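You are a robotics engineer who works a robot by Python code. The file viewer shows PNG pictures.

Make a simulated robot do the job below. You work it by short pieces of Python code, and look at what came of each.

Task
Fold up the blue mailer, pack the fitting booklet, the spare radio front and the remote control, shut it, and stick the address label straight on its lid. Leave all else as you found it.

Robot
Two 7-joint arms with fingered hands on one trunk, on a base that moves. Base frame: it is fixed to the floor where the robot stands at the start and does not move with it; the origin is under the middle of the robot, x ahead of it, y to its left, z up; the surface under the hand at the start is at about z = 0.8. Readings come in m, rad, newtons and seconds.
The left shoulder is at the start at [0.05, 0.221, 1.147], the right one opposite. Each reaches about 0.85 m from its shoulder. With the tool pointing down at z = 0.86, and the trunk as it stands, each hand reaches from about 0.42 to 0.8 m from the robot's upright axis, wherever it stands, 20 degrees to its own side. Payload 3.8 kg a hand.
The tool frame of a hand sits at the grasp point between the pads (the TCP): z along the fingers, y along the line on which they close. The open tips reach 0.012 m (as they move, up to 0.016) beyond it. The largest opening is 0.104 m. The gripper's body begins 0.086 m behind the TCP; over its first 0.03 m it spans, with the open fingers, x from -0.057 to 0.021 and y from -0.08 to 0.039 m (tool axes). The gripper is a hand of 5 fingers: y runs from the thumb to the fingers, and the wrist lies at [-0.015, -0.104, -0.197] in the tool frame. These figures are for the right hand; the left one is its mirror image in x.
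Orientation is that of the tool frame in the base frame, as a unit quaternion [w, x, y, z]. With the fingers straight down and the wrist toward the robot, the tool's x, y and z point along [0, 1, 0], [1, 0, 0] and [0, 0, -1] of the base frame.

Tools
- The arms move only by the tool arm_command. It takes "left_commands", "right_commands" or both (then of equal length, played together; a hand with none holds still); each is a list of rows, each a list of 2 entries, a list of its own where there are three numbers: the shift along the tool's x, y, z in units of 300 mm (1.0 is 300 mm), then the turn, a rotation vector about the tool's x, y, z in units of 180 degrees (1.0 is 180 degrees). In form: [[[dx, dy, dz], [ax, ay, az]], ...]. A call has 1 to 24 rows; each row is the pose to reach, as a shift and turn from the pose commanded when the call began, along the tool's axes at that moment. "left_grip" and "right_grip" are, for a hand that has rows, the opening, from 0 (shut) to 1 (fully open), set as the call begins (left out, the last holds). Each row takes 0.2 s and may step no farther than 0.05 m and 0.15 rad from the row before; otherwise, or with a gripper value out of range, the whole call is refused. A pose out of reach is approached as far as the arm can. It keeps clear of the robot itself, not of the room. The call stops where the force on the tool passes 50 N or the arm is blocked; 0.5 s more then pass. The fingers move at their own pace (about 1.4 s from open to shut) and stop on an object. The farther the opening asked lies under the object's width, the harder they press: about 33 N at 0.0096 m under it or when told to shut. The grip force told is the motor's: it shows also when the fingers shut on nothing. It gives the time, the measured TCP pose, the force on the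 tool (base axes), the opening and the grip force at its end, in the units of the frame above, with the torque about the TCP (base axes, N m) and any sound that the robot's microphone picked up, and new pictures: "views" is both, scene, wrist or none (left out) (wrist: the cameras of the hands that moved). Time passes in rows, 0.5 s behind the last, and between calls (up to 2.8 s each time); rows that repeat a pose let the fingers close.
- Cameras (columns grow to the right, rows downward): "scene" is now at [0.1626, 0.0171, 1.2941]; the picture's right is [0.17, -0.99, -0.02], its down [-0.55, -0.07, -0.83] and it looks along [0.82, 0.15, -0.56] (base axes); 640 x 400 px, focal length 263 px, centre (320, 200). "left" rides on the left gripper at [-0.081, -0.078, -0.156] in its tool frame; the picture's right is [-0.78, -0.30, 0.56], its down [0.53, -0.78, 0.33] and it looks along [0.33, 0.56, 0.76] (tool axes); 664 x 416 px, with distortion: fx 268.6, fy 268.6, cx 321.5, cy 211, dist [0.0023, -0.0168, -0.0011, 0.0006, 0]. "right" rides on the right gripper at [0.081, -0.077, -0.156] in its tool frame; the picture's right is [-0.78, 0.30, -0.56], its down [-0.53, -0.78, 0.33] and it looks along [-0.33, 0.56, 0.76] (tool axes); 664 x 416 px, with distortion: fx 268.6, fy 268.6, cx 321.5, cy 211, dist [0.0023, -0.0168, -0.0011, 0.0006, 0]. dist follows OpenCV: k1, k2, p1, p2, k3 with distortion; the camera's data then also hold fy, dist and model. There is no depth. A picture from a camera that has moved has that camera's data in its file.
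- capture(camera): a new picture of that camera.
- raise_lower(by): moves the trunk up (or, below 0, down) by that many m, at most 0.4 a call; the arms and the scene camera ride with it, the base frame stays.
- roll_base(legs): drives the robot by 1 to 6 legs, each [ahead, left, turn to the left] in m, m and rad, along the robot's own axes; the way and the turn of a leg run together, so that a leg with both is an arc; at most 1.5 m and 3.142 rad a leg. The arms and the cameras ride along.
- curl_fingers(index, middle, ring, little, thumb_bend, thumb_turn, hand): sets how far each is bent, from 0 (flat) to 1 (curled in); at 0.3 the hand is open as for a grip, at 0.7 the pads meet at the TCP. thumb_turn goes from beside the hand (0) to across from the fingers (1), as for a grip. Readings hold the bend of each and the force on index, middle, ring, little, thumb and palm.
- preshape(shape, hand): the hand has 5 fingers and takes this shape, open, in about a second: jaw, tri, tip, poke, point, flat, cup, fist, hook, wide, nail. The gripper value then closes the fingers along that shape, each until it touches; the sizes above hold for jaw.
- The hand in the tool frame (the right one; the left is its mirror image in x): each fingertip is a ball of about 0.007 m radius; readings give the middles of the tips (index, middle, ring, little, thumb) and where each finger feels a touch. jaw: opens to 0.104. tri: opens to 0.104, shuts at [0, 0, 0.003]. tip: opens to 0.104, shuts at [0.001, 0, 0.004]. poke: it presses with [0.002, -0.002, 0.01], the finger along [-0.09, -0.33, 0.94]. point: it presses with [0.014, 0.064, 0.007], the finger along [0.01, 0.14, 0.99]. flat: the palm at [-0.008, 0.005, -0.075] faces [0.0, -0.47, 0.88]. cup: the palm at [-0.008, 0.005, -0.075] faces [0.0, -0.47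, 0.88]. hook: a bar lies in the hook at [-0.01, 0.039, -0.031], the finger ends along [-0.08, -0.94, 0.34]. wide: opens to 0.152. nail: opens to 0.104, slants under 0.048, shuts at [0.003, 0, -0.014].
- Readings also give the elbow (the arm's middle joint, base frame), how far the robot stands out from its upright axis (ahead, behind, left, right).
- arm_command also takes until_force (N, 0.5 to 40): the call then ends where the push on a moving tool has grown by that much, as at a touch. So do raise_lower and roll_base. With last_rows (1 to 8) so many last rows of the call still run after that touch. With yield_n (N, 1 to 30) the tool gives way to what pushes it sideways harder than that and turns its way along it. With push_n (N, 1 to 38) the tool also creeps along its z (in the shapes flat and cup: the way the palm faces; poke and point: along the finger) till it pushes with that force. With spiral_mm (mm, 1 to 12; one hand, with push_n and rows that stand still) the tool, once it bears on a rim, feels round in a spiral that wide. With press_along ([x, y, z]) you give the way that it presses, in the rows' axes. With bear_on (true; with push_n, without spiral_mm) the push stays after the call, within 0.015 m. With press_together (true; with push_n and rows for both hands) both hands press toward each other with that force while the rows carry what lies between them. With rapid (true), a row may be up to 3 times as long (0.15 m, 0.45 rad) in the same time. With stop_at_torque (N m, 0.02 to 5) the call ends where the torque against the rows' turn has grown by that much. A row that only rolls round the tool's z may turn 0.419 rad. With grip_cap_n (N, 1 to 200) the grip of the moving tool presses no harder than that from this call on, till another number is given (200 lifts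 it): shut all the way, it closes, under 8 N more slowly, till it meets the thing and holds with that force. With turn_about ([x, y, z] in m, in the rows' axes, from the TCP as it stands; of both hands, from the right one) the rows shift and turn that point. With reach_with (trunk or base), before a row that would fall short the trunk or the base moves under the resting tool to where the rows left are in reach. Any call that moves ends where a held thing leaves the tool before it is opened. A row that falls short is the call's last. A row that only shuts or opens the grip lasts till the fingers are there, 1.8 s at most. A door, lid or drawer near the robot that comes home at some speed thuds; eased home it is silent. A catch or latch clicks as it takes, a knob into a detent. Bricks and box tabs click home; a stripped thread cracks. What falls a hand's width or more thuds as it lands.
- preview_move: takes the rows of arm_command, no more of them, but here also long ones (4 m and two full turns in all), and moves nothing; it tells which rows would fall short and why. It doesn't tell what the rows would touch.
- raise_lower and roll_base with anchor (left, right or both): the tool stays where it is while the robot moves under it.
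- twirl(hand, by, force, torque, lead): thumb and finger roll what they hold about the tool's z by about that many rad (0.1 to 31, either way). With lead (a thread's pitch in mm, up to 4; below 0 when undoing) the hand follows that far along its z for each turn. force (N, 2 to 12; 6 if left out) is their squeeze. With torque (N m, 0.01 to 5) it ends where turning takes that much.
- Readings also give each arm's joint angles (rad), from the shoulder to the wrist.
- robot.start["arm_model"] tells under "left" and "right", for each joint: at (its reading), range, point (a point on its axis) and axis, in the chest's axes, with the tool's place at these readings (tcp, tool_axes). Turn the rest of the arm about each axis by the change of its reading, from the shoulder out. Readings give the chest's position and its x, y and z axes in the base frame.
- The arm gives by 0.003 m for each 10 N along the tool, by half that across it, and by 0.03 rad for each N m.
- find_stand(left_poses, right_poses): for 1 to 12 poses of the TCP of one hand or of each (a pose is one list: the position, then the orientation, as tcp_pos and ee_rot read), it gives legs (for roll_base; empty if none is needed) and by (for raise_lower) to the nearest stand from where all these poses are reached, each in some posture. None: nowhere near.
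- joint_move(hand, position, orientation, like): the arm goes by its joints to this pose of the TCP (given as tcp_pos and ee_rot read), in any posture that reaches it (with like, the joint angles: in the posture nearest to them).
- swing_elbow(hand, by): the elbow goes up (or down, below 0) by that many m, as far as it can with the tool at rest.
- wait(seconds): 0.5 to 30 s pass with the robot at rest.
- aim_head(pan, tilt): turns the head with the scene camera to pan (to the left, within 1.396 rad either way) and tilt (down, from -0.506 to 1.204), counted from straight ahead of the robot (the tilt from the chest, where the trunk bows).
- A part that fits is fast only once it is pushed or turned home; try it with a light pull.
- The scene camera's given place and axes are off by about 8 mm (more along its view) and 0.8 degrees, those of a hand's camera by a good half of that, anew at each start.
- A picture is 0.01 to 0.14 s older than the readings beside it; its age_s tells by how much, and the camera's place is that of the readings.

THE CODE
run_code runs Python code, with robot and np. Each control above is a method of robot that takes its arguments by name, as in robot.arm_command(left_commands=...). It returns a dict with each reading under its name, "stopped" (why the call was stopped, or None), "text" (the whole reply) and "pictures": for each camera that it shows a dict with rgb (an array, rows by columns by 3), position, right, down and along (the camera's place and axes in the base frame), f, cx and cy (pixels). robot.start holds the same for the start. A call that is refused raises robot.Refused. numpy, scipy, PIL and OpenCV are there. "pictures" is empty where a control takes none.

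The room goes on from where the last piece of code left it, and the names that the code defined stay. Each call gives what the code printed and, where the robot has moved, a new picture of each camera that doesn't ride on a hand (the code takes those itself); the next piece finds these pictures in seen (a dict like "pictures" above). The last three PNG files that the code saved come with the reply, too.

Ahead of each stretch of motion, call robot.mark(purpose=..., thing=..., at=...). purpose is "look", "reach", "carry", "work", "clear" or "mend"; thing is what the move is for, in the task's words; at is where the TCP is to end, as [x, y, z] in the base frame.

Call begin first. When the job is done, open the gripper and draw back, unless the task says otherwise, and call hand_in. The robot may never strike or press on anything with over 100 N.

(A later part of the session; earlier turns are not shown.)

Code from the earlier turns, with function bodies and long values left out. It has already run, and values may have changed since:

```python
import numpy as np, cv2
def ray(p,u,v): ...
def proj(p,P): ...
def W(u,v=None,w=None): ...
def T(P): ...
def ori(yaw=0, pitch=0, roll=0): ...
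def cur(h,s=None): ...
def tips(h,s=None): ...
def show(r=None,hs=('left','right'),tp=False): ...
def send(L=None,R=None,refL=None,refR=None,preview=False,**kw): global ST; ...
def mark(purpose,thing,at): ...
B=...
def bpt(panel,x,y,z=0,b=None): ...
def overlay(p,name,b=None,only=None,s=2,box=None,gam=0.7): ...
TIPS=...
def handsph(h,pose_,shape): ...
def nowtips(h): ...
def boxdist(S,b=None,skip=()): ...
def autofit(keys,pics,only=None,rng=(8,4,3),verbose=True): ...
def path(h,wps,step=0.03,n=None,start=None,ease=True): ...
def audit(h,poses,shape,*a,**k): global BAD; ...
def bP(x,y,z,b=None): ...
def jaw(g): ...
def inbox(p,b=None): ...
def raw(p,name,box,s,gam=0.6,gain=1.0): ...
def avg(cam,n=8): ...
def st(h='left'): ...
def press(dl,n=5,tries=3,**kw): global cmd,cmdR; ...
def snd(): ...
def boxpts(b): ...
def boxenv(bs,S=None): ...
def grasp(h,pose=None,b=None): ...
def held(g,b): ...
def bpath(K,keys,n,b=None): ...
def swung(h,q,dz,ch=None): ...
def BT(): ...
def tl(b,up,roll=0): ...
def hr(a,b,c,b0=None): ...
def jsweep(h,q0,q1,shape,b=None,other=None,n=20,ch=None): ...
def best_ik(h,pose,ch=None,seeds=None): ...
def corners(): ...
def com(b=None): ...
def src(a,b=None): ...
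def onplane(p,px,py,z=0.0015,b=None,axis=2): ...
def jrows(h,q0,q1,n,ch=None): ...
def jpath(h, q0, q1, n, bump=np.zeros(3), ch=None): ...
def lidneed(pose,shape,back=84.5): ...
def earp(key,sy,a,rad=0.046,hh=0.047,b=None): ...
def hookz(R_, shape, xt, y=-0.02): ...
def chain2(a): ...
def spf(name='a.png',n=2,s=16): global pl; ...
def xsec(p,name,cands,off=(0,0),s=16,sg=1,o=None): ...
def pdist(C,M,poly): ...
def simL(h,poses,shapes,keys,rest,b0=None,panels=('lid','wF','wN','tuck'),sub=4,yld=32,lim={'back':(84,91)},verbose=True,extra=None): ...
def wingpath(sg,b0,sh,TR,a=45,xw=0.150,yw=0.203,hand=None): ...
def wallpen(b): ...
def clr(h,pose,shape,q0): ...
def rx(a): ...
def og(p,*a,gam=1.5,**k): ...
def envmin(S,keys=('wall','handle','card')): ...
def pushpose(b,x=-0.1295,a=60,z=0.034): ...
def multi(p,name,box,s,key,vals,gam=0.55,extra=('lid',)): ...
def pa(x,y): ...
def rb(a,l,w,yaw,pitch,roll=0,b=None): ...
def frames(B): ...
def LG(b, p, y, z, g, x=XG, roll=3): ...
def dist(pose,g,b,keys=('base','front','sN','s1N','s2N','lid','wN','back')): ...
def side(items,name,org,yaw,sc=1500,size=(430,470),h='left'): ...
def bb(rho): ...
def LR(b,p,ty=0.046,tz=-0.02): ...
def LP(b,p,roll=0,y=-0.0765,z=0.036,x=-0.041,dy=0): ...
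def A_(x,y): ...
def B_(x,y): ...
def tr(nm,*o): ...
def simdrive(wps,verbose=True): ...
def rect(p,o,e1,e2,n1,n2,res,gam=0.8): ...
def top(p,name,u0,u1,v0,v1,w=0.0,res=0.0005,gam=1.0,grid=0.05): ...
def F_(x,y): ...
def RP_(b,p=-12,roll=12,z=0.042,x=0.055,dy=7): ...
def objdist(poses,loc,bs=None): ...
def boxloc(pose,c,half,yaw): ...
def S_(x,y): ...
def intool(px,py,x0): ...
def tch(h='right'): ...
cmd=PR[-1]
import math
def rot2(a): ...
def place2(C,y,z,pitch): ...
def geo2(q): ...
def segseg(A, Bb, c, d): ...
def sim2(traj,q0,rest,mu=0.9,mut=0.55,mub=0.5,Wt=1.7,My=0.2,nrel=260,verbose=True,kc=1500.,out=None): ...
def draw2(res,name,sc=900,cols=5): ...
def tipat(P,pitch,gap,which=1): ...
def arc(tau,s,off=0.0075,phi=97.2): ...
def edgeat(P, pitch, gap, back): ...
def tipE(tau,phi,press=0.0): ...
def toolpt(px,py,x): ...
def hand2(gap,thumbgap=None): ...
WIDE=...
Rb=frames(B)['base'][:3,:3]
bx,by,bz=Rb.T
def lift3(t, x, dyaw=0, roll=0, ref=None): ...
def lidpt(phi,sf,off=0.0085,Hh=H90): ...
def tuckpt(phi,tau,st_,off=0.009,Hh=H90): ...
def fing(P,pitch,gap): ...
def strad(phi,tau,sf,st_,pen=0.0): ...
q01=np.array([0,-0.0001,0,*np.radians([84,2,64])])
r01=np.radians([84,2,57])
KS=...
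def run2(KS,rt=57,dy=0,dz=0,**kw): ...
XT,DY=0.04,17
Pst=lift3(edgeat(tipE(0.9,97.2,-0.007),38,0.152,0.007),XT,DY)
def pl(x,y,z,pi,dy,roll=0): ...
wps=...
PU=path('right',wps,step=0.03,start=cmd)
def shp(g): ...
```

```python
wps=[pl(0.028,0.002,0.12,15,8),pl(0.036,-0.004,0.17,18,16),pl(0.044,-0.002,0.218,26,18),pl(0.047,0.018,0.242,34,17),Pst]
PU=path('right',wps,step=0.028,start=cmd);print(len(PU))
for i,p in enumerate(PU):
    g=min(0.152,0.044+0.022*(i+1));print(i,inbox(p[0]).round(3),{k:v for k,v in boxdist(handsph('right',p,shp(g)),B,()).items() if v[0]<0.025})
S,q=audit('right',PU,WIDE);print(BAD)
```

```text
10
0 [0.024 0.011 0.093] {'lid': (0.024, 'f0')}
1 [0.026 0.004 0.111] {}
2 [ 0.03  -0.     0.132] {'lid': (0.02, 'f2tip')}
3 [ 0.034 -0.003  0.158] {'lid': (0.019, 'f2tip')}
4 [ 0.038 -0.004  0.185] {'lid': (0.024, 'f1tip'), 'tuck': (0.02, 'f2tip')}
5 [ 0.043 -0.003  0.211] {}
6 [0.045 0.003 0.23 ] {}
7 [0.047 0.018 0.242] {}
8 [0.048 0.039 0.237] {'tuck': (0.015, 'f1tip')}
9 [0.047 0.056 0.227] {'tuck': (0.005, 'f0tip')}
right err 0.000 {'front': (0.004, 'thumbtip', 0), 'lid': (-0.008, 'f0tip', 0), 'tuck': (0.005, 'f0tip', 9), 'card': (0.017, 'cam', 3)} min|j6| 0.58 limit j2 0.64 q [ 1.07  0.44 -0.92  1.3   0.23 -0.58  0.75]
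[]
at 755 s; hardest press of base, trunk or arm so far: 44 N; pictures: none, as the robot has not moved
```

```python
mark('reach','blue mailer tuck flap',Pst[0])
r=send(R=PU,refR=cmd,right_grip=1.0,grip_cap_n=40,views='wrist'); cmd=PU[-1]; show(hs=('right',))
print(nowtips('right')); print([inbox(t).round(4).tolist() for t in tips('right')])
pr=avg('right',3); ps=avg('scene',3)
overlay(pr,'a.png',only=['base','front','back','sN','sF','lid','tuck','wN','wF'])
overlay(ps,'b.png',only=['base','front','back','sN','sF','lid','tuck','wN','wF'],s=5,box=(230,10,400,190))
```

```text
t 757.7 stopped: None []
  right [0.1745 0.0518 0.2287] [129.9  37.8   0.2] F [-0.5 -0.2 -0.6] gap 0.1517 ff [0.1, 0.0, 0.0, 0.0, 0.0, 0.0] elb [ 0.6  -0.27  0.28] []
[[ 0.0063  0.0829 -0.0141]
 [-0.011   0.0831 -0.0131]
 [-0.0275  0.0841 -0.0177]
 [-0.0451  0.0749 -0.035 ]
 [-0.0008 -0.0837 -0.0164]]
[[0.0234, 0.108, 0.2892], [0.0397, 0.1138, 0.2885], [0.0561, 0.1166, 0.2927], [0.0781, 0.1046, 0.3006], [0.0684, -0.0173, 0.1888]]
at 758 s; hardest press of base, trunk or arm so far: 44 N; pictures: scene, a.png, b.png
```

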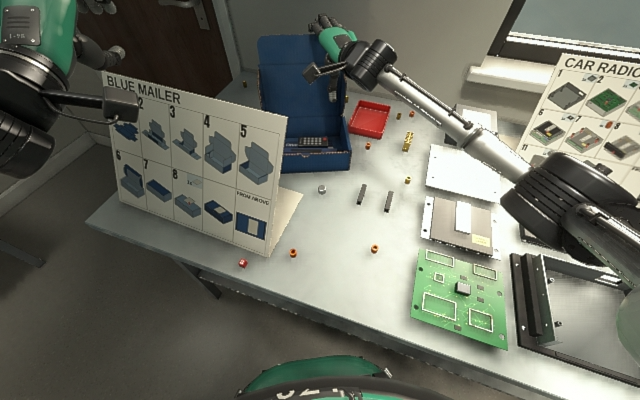

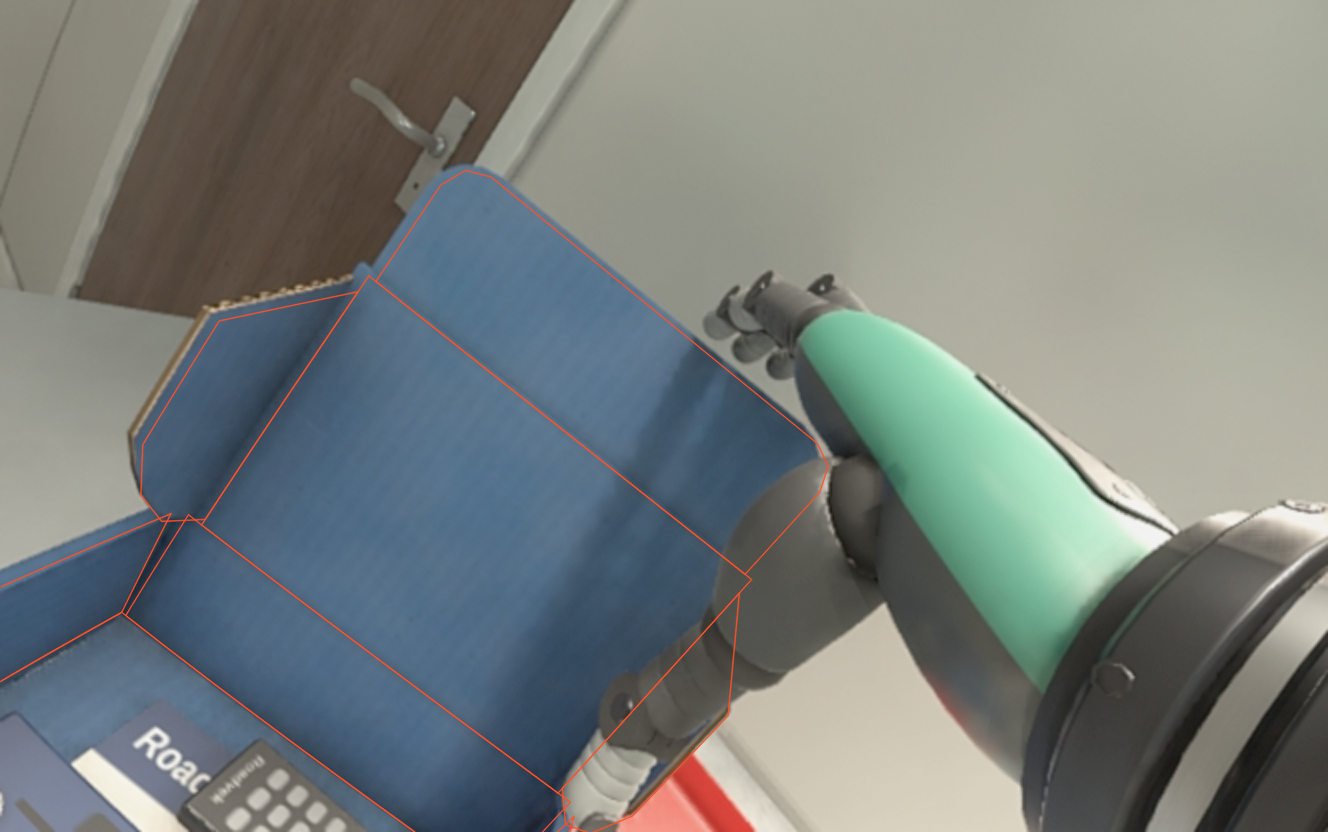

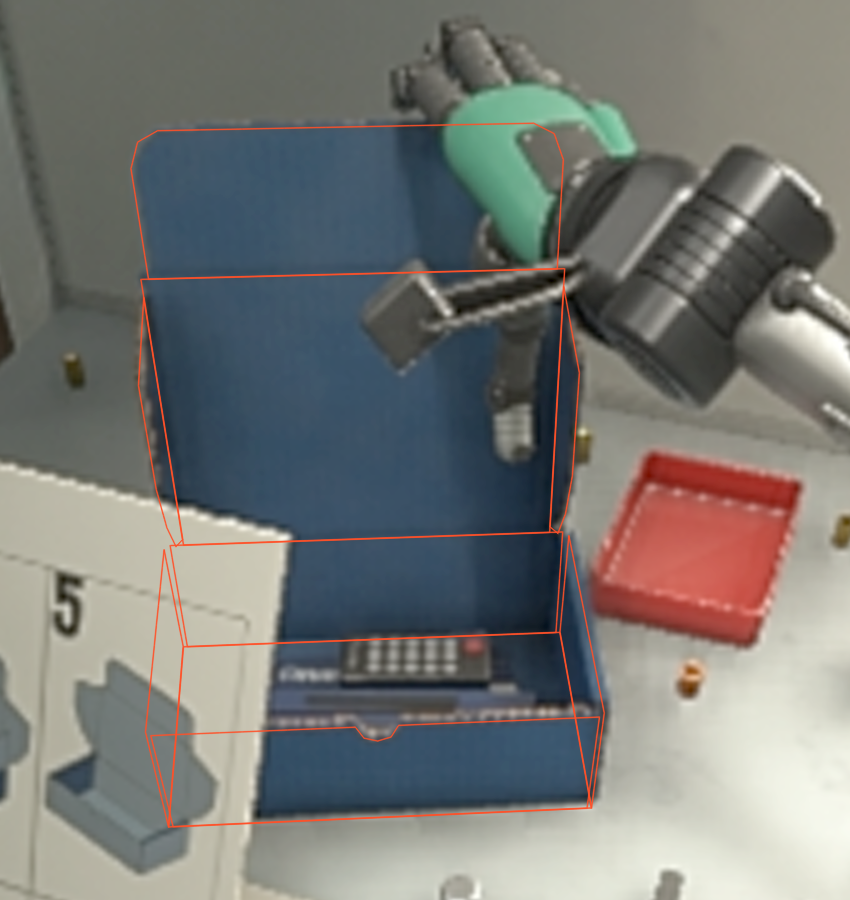

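```python
Bs=dict(B)
autofit(['back','lid','tuck'],[pr,ps],only=['lid','tuck'],rng=(6,4,3))
print(inbox(bpt('tuck',0.04,0.3535,0)))
raw(pr,'a.png',(320,110,460,230),9)
raw(ps,'b.png',(290,5,400,85),11)
overlay(pr,'c.png',only=['base','front','back','sN','sF','lid','tuck','wN','wF'])
```

```text
{'back': 84.3, 'lid': -2.3, 'tuck': -0.1} n [7, 32] med 0.65
[0.04       0.11117217 0.27609694]
at 758 s; hardest press of base, trunk or arm so far: 44 N; pictures: a.png, b.png, c.png
```

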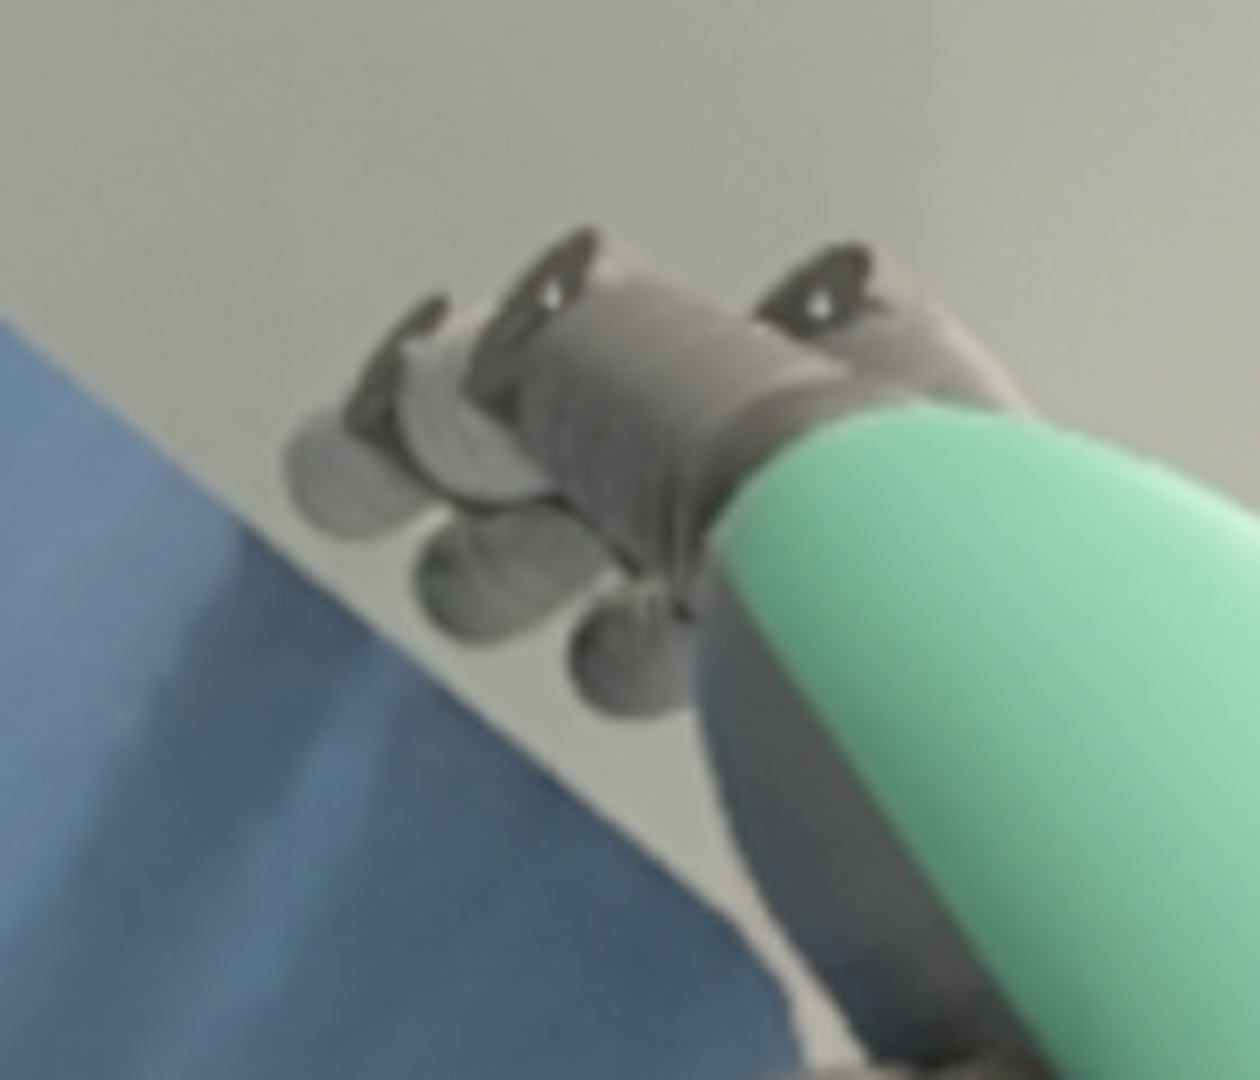

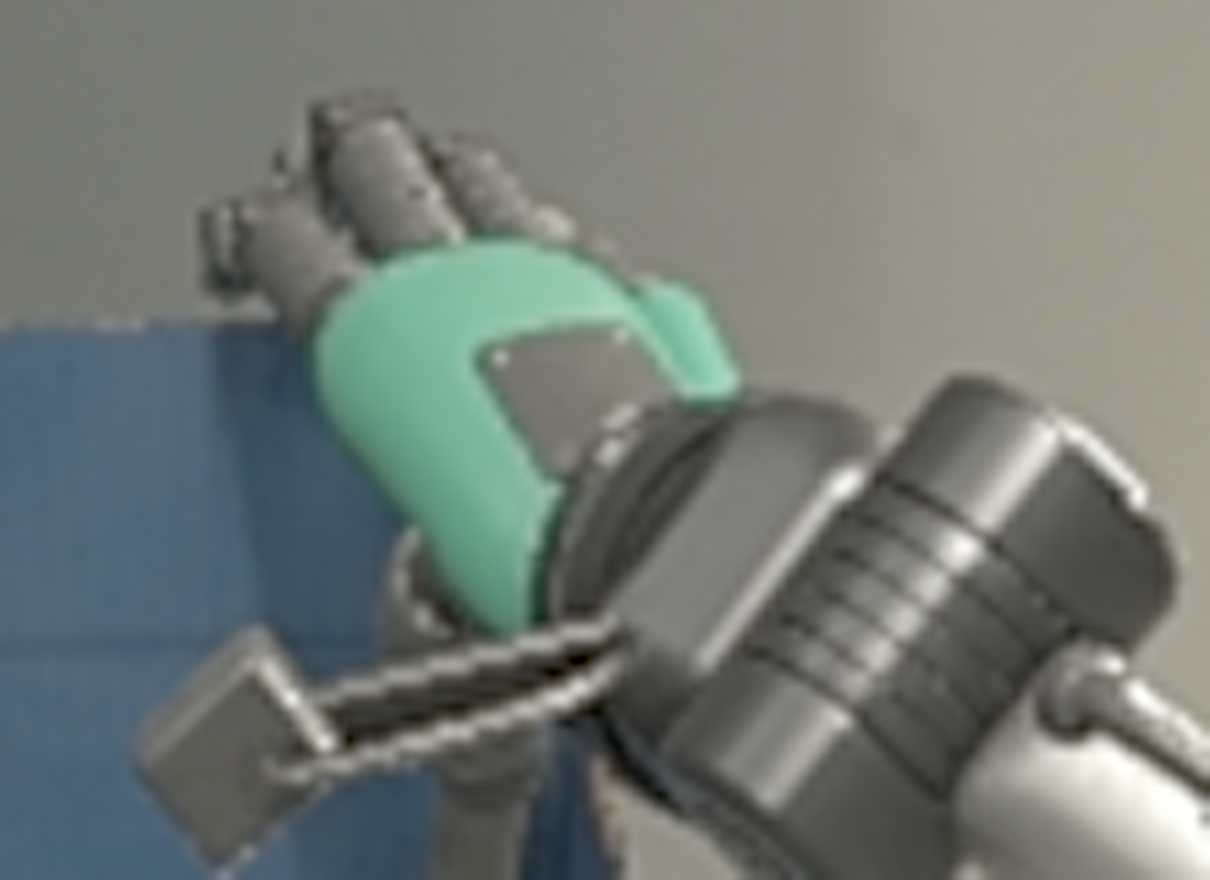

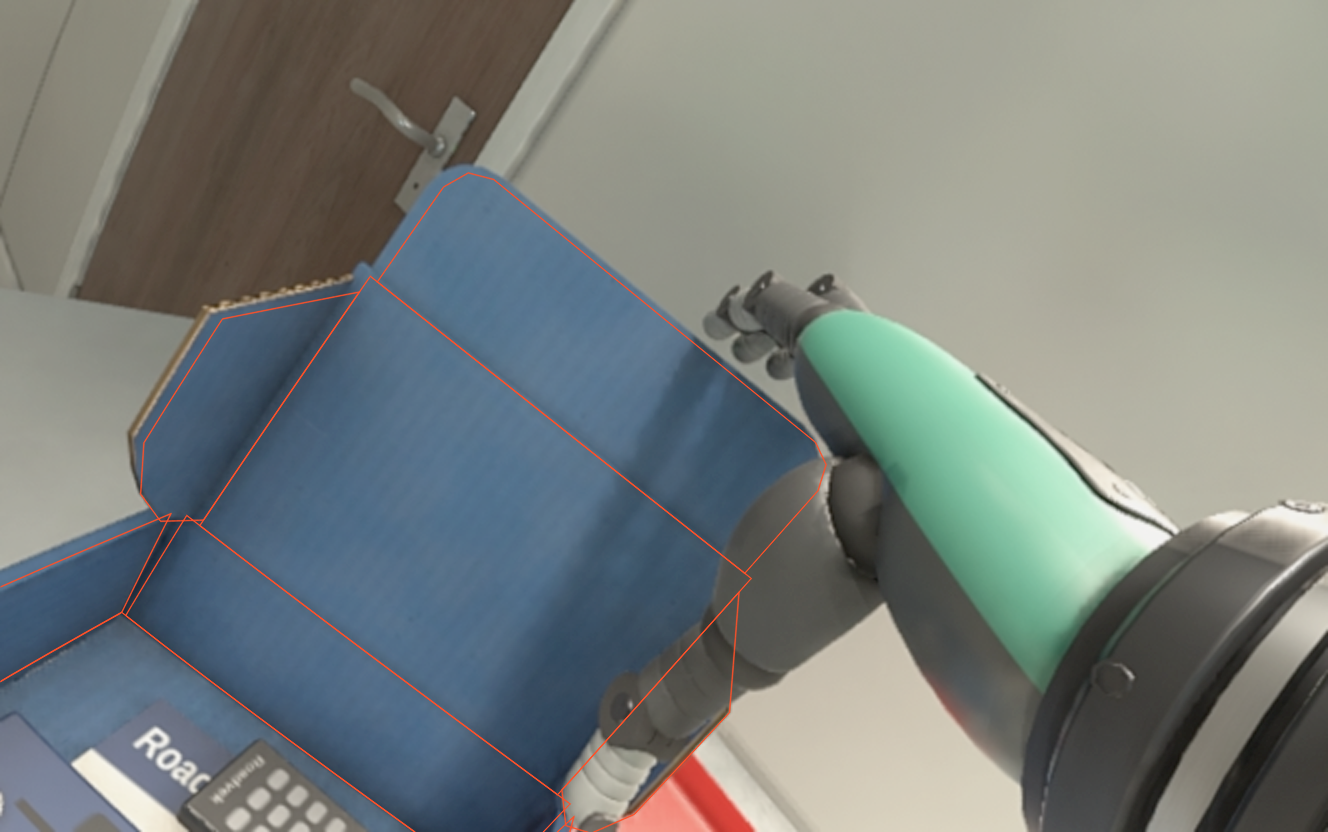

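```python
B.update(Bs)
pT,RT=cur('right')
def toolpt(px,py,x,x0=320,y0=110):
    u_,v_=x0+(px+0.5)/9-0.5,y0+(py+0.5)/9-0.5
    d=RT.T@(BT().T@ray(pr,u_,v_));o=RT.T@(T(pr['position'])-pT);return o+d*(x-o[0])/d[0]
P=[toolpt(*q_,x) for q_,x in zip([(352,468),(398,362),(535,305),(830,440)],(0.0063,0.0145,0.0165,0.019))];print(np.round(P,4).tolist(),[(round(math.degrees(math.atan2((a-b_)[1],(a-b_)[2]))),round(np.linalg.norm((a-b_)[1:]),3)) for a,b_ in zip(P,P[1:])])
print(toolpt(485,578,-0.011),toolpt(815,292,-0.001),toolpt(632,655,-0.0275))
# edge: rays from wrist (two points) and scene
def yz(p,px,py):
    o=inbox(T(p['position']));d=Rb.T@(BT().T@ray(p,px,py));return o[1:],d[1:]/np.linalg.norm(d[1:])
for a in [yz(pr,320+245.5/9-.5,110+522.5/9-.5),yz(pr,320+600.5/9-.5,110+820.5/9-.5),yz(pr,260,97.5)]:
    b_=yz(ps,290+150.5/11-.5,5+323.5/11-.5)
    t=np.linalg.solve(np.c_[a[1],-b_[1]],b_[0]-a[0]);print(a[0]+t[0]*a[1], a[1], b_[1], 'at y=.107 z=',a[0][1]+a[1][1]/a[1][0]*(0.107-a[0][0]), b_[0][1]+b_[1][1]/b_[1][0]*(0.107-b_[0][0]))
print(proj(pr,W(tips('right')[0])),320+352/9-.5,110+468/9-.5)
```

```text
[[0.0063, 0.0844, -0.0124], [0.0145, 0.0786, -0.0294], [0.0165, 0.0668, -0.0507], [0.019, 0.0237, -0.0863]] [(19, np.float64(0.018)), (29, np.float64(0.024)), (50, np.float64(0.056))]
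[-0.011       0.08389717 -0.01247584] [-0.001       0.07659783 -0.06103711] [-0.0275      0.08481389 -0.01567732]
[0.1066351  0.27896772] [ 0.99621358 -0.08693969] [ 0.9344569  -0.35607625] at y=.107 z= 0.2789358780505715 0.27882867617433915
[0.10857613 0.27822809] [ 0.99599599 -0.08939791] [ 0.9344569  -0.35607625] at y=.107 z= 0.2783695584999146 0.27882867617433915
[0.1086551 0.278198 ] [ 0.99598709 -0.08949701] [ 0.9344569  -0.35607625] at y=.107 z= 0.27834672019177376 0.27882867617433915
[[359.64827112 161.73656953]] 358.6111111111111 161.5
at 758 s; hardest press of base, trunk or arm so far: 44 N; pictures: none, as the robot has not moved
```

```python
ST=robot.curl_fingers(index=0.0,middle=0.0,ring=0.0,hand='right'); show(hs=('right',))
FL=nowtips('right');print(FL); print([inbox(t).round(4).tolist() for t in tips('right')])
pr=avg('right',3);raw(pr,'a.png',(320,110,460,230),9)
```

```text
t 758.9 stopped: None []
  right [0.1746 0.0516 0.2285] [129.9  37.8   0.3] F [0.2 0.1 0.2] gap 0.1654 ff [0.0, 0.0, 0.1, 0.0, 0.0, 0.1] elb [ 0.6  -0.27  0.28] [('right_mean force', [-0.14, -0.06, 0.09])]
[[ 0.0121  0.096  -0.0257]
 [-0.0102  0.0954 -0.011 ]
 [-0.032   0.0968 -0.0245]
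 [-0.0451  0.0749 -0.035 ]
 [-0.0008 -0.0837 -0.0164]]
[[0.0171, 0.1093, 0.3063], [0.0358, 0.1239, 0.2942], [0.0589, 0.1234, 0.3055], [0.0783, 0.1045, 0.3003], [0.0684, -0.0175, 0.1886]]
at 759 s; hardest press of base, trunk or arm so far: 44 N; pictures: scene, a.png
```

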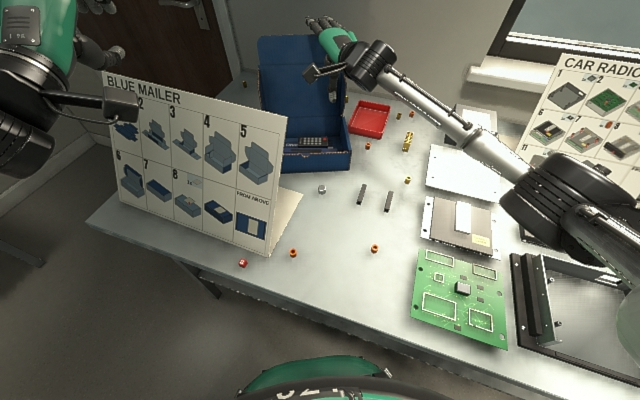

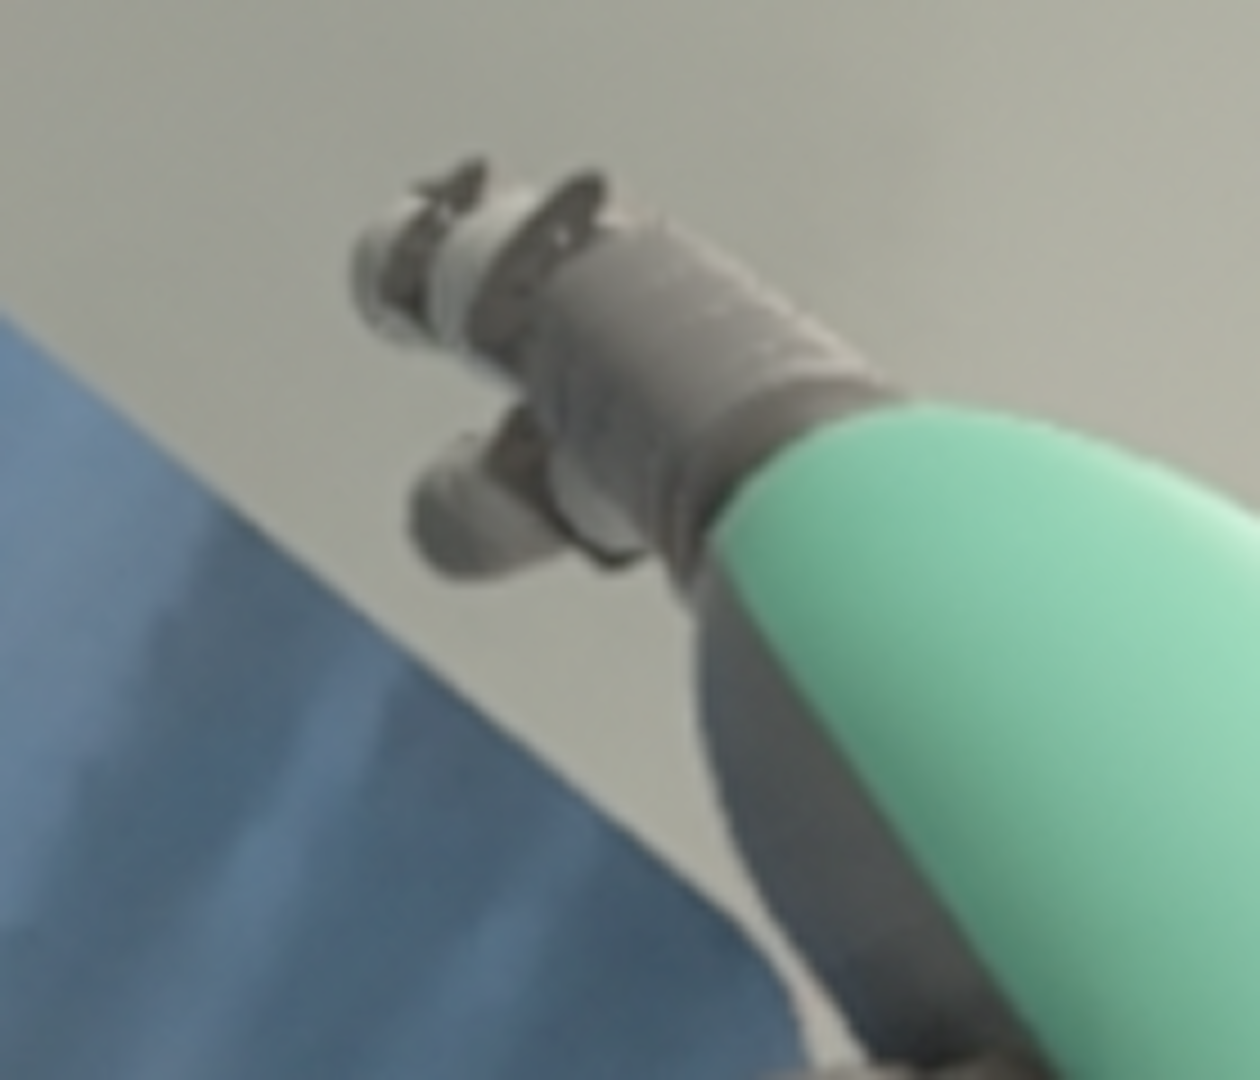

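```python
print(ST['right_bend'])
ST=robot.wait(seconds=0.5);FL=nowtips('right');print(FL,ST['right_bend']); print([inbox(t).round(4).tolist() for t in tips('right')])
pr=avg('right',3);raw(pr,'a.png',(320,110,460,230),9)
pT,RT=cur('right')
print(toolpt(468,520,-0.0102),toolpt(522,430,-0.002))
```

```text
[0.0, 0.09, 0.0, 0.02, 0.0, 1.0]
[[ 0.0121  0.096  -0.0257]
 [-0.0104  0.1031 -0.0173]
 [-0.0321  0.098  -0.024 ]
 [-0.0451  0.0749 -0.035 ]
 [-0.0008 -0.0837 -0.0164]] [0.0, 0.03, 0.0, 0.02, 0.0, 1.0]
[[0.0172, 0.1093, 0.3063], [0.0355, 0.1261, 0.3039], [0.0587, 0.1246, 0.3059], [0.0784, 0.1045, 0.3003], [0.0685, -0.0175, 0.1886]]
[-0.0102      0.09406711 -0.00825948] [-0.002       0.08745802 -0.02558801]
at 759 s; hardest press of base, trunk or arm so far: 44 N; pictures: scene, a.png
```

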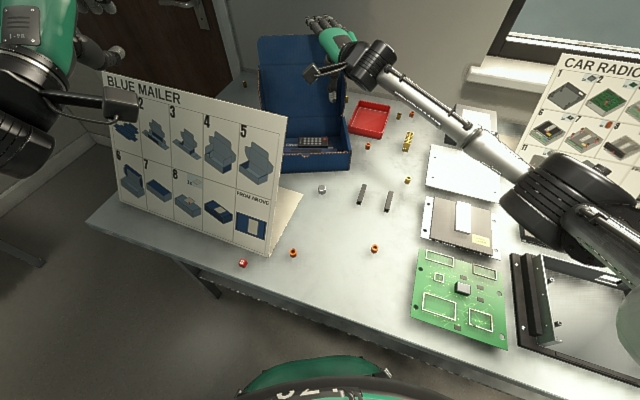

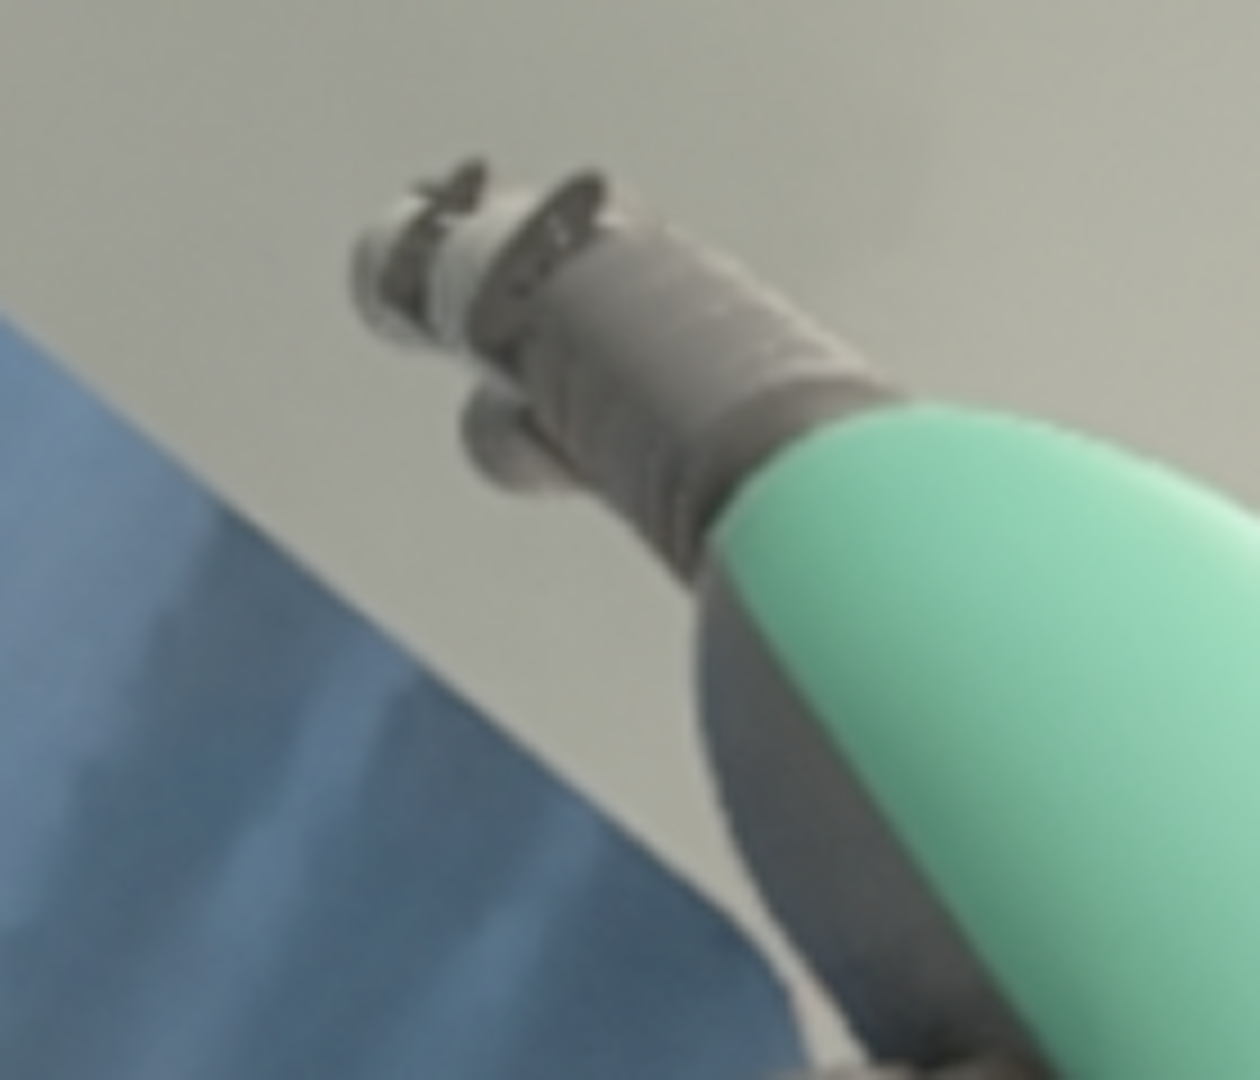

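```python
RFl=ori(B['yaw']+90+DY,37,0);MT=np.array([-0.0105,0.105,-0.019])
def fp(y,z,x=0.036,R=None): R=RFl if R is None else R;return (bP(x,y,z)-R@MT,R)
mark('work','blue mailer tuck flap',fp(0.03,0.2)[0])
P_=[fp(0.119,0.298),fp(0.1165,0.292),fp(0.116,0.287),fp(0.116,0.283),fp(0.116,0.280)]
r=send(R=P_,refR=cmd,until_force=2.5,views='wrist'); show(hs=('right',))
print(nowtips('right')[1],[inbox(t).round(4).tolist() for t in tips('right')])
pr=avg('right',2);raw(pr,'a.png',(320,110,460,230),7)
```

```text
t 761.6 stopped: stopped in row 5 (right hand): the force on the tool changed by as much as was asked; the commanded pose now lies on the row's line, as far along as the tool got []
  right [0.1804 0.0403 0.2073] [1.301e+02 3.730e+01 1.000e-01] F [-0.2 -0.1  3.8] gap 0.1654 ff [0.0, 0.0, 3.9, 0.0, 0.0, 0.1] elb [ 0.61 -0.27  0.27] [('right_touch', [None, None, [-0.0319, 0.0901, -0.0244], None, None])]
[-0.0111  0.1057 -0.0197] [[0.0174, 0.097, 0.2845], [0.0362, 0.1147, 0.2856], [0.0594, 0.1117, 0.2821], [0.078, 0.0932, 0.2802], [0.0698, -0.0304, 0.1681]]
at 762 s; hardest press of base, trunk or arm so far: 44 N; pictures: scene, a.png
```

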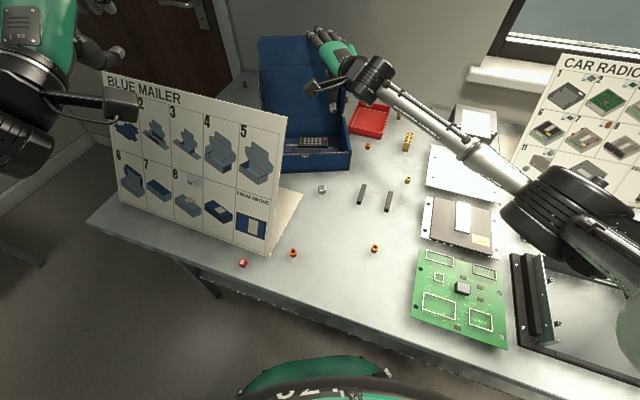

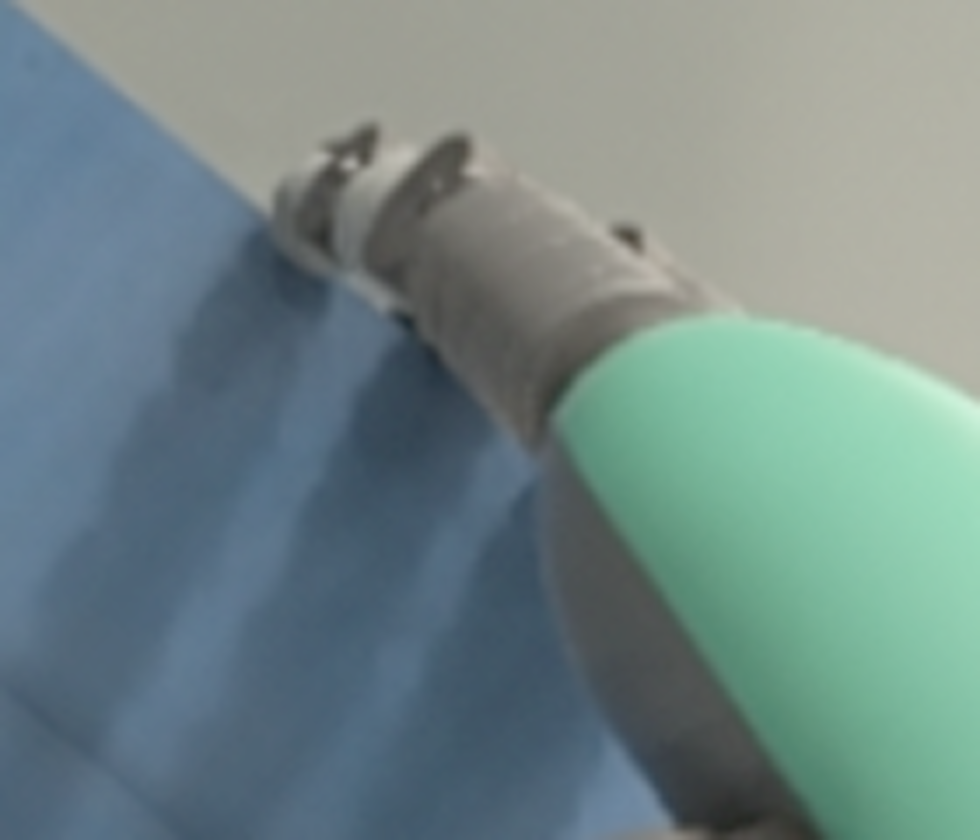

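```python
pT,RT=cur('right');print(nowtips('right'),ST['right_bend']);tc=inbox(pT+RT@np.array(ST['right_touch'][2]));print(tc)
print(inbox(pT),[ (k,ST[k]) for k in ST if k.startswith('right') and ('torque' in k or 'force' in k)])
ps=avg('scene',2)
overlay(pr,'a.png',only=['base','front','back','sN','sF','lid','tuck','wN','wF'])
overlay(ps,'b.png',only=['base','front','back','sN','sF','lid','tuck','wN','wF'],s=5,box=(230,10,400,190))
```

```text
[[ 0.0121  0.096  -0.0257]
 [-0.0111  0.1057 -0.0197]
 [-0.0324  0.0959 -0.0229]
 [-0.0448  0.0764 -0.0354]
 [-0.0008 -0.0837 -0.0164]] [0.0, 0.0, 0.01, 0.01, 0.0, 1.0]
[0.06056143 0.10622667 0.27981747]
[0.04665397 0.04251658 0.2058    ] [('right_ft_force', [-0.2, 0.0, 3.8]), ('right_torque', [0.2, -0.07, -0.01]), ('right_gripper_force', 2.0), ('right_finger forces', [0.0, 0.0, 3.9, 0.0, 0.0, 0.1])]
at 762 s; hardest press of base, trunk or arm so far: 44 N; pictures: a.png, b.png
```

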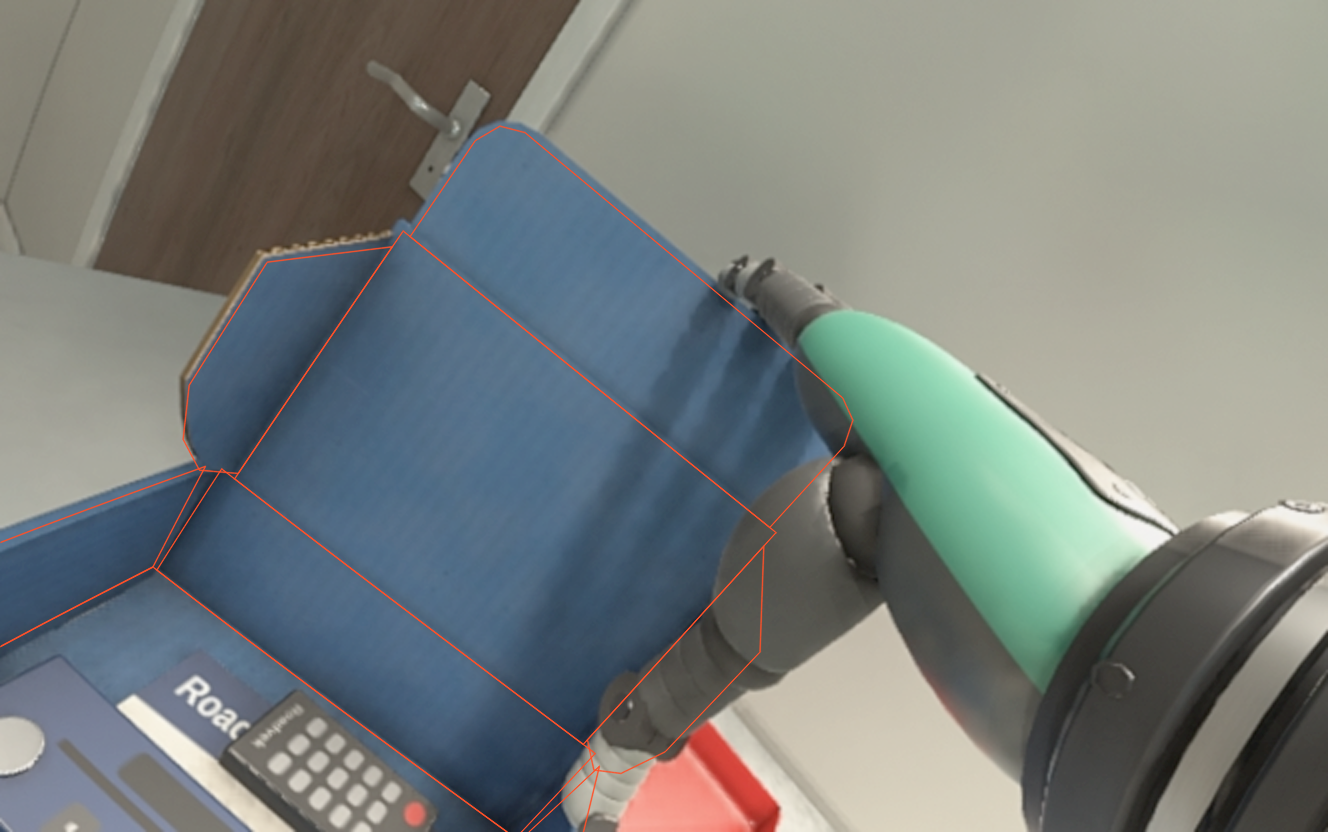

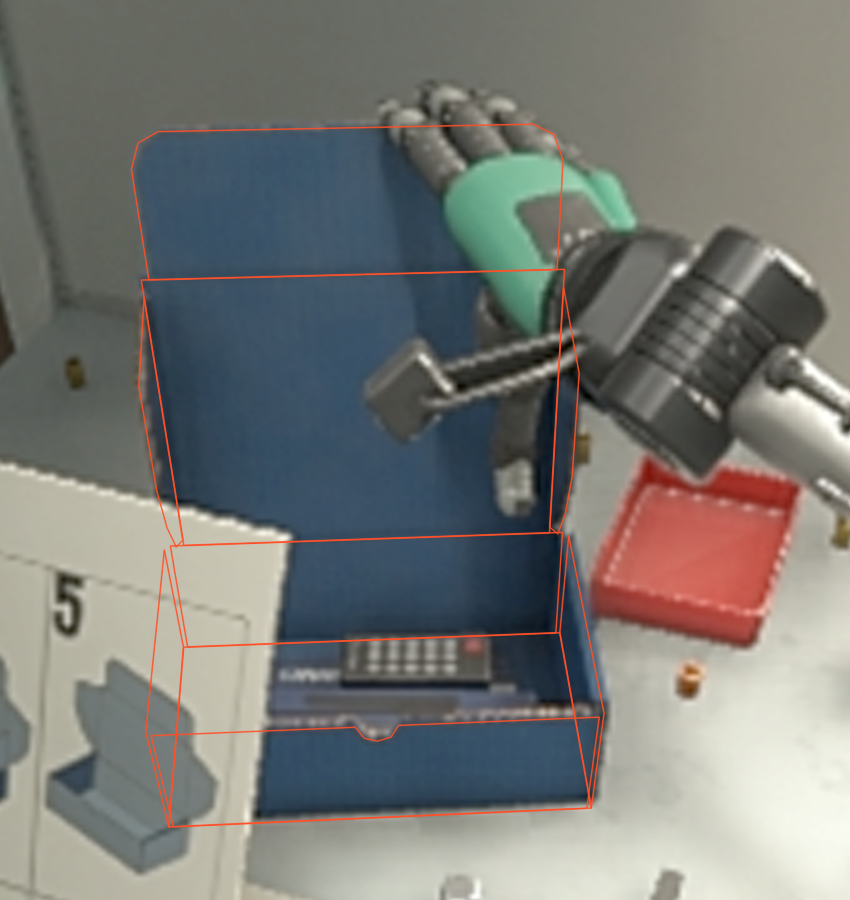

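```python
pE,RE=cur('right');pE=pE-0.0015*bz
E0=tipE(0.9,97.2)
def ep(t,p,pr_): d=tipE(t,p,pr_)-E0;return (pE+d[0]*by+d[1]*bz,RE)
K1=[(1,94.5,0),(1,90,0),(1.5,85,0),(3,80.5,0.0005),(8,78.5,0.002),(18,79,0.0025),(30,81,0.0015),(42,82.5,0.001)]
K2=[(54,84,0),(66,85,-0.0005),(78,86,-0.0005),(90,87,-0.0005),(100,87.5,-0.0005),(108,88,-0.0005)]
P1=[ep(*k) for k in K1];P2=[ep(*k) for k in K2]
S,q=audit('right',P1+P2,nowtips('right'),bs=dict(B,lid=4),skip=('lid','tuck'));assert not BAD
r=send(R=P1,refR=(pE,RE),views='wrist');cmd=P1[-1];show(hs=('right',))
print([inbox(t).round(4).tolist() for t in tips('right')])
pr=avg('right',2);ps=avg('scene',2)
B.update(back=85,lid=12,tuck=40)
overlay(pr,'a.png',only=['base','front','back','sN','sF','lid','tuck','wN','wF'])
overlay(ps,'b.png',only=['base','front','back','sN','sF','lid','tuck','wN','wF'],s=5,box=(230,10,400,190))
```

```text
right err 0.000 {'card': (0.019, 'cam', 2)} min|j6| 0.61 limit j4 0.75 q [ 0.66  0.55 -0.86  1.64 -0.17 -0.62  1.01]
t 763.7 stopped: None []
  right [ 0.2176 -0.0477  0.1915] [ 1.30e+02  3.85e+01 -1.00e-01] F [ 2.1 -2.1  9.2] gap 0.1654 ff [1.9, 3.0, 6.6, 0.0, 0.1, 0.1] elb [ 0.67 -0.3   0.23] [('right_touch', [[0.011, 0.0999, -0.0206], [-0.0114, 0.0968, -0.0227], [-0.0327, 0.092, -0.0264], None, None])]
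[[0.017, 0.0009, 0.269], [0.0358, 0.018, 0.2734], [0.0595, 0.0151, 0.2721], [0.0787, -0.0043, 0.2653], [0.0687, -0.1248, 0.149]]
at 764 s; hardest press of base, trunk or arm so far: 44 N; pictures: scene, a.png, b.png
```

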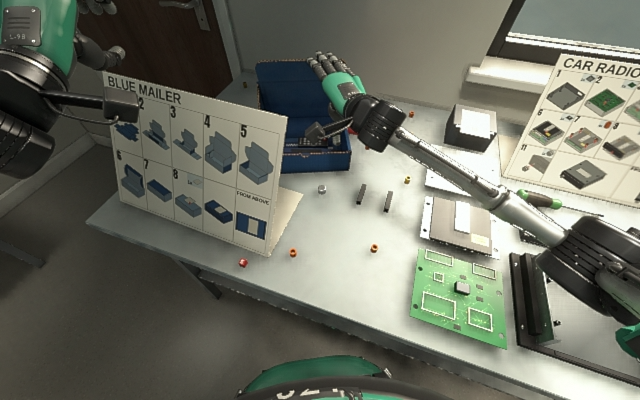

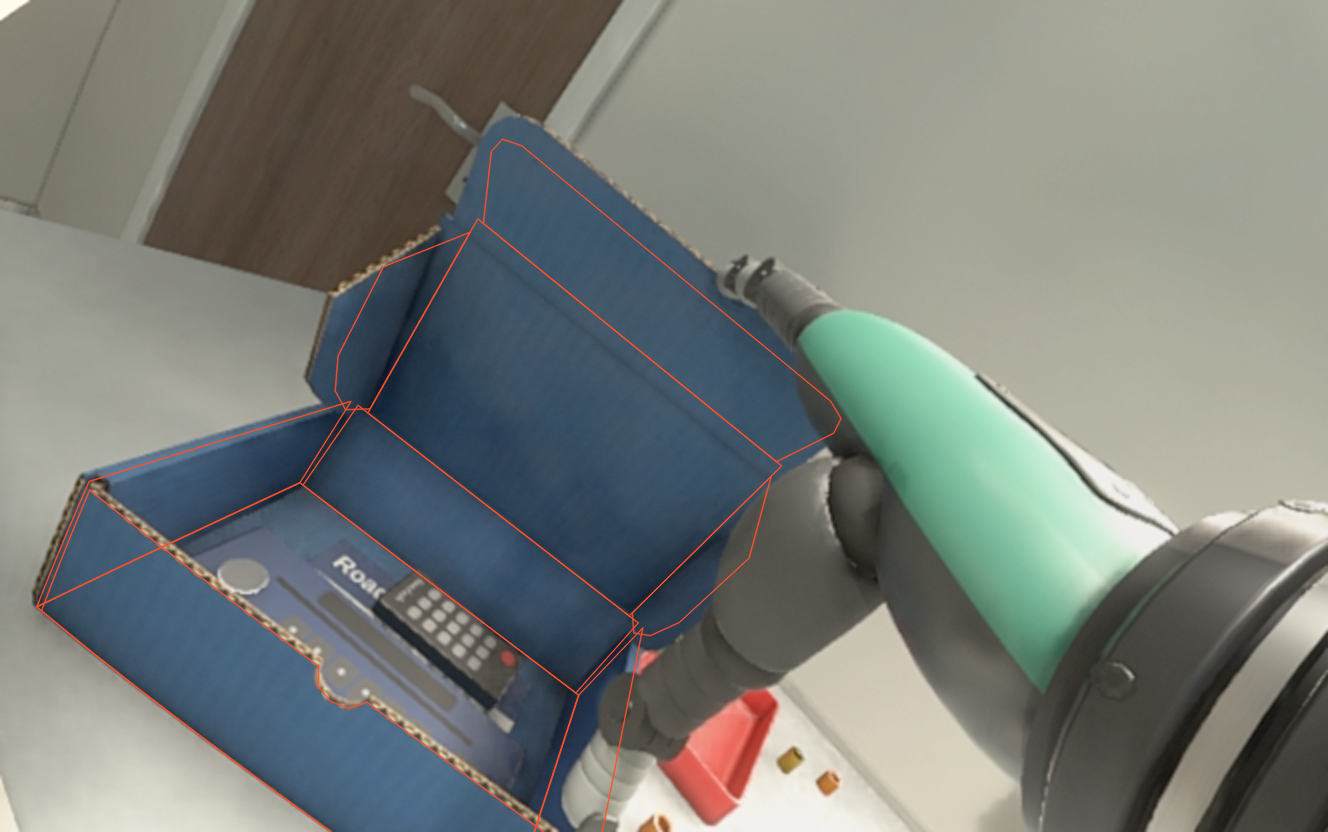

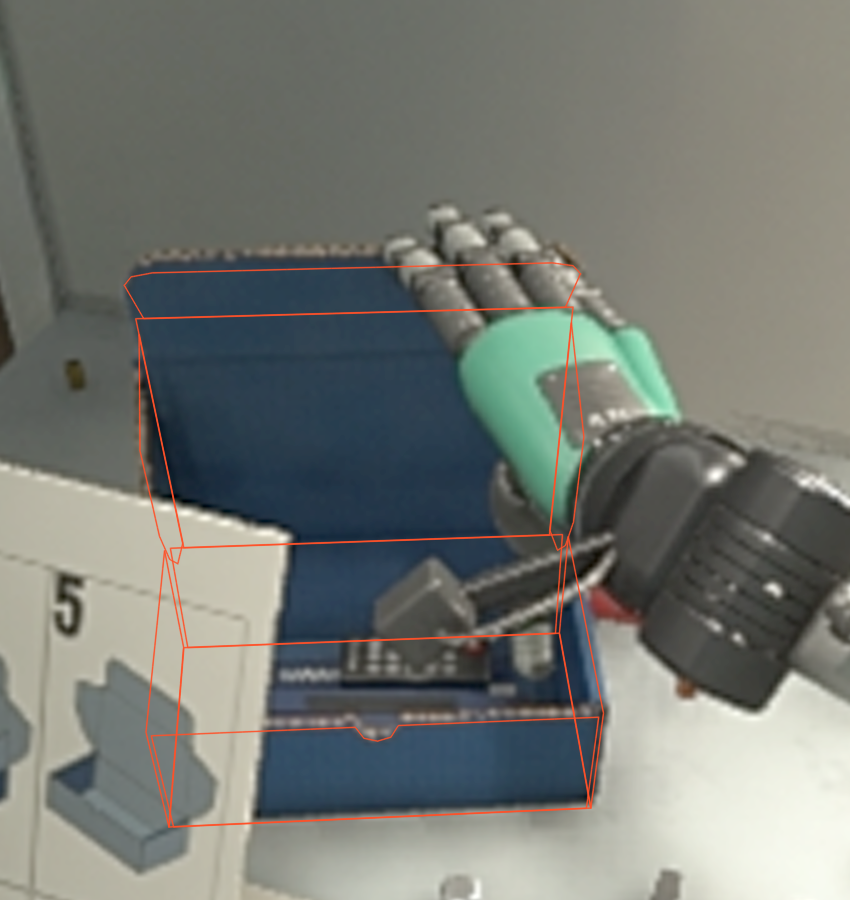

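```python
B.update(back=86,lid=19,tuck=12)
autofit(['back','lid','tuck'],[pr,ps],only=['lid','tuck','wN'],rng=(8,5,3))
pT,RT=cur('right')
for t in ST['right_touch']:
    if t: print(inbox(pT+RT@np.array(t)).round(4))
print(inbox(bpt('tuck',0.04,0.3535,0)),inbox(bpt('tuck',0.04,0.2885,0)),inbox(cmd[0]),inbox(pT))
overlay(pr,'a.png',only=['base','front','back','sN','sF','lid','tuck','wN','wF'])
overlay(ps,'b.png',only=['base','front','back','sN','sF','lid','tuck','wN','wF'],s=5,box=(230,10,400,190))
```

```text
{'back': 90.8, 'lid': 14.3, 'tuck': 11.6} n [30, 38] med 0.89
[0.0167 0.0062 0.2683]
[0.0392 0.0091 0.2681]
[0.0613 0.0096 0.268 ]
[0.04      0.0071634 0.2665713] [0.04       0.0363529  0.20849399] [ 0.04665397 -0.05114216  0.18080953] [ 0.04647734 -0.05302759  0.19      ]
at 764 s; hardest press of base, trunk or arm so far: 44 N; pictures: a.png, b.png
```

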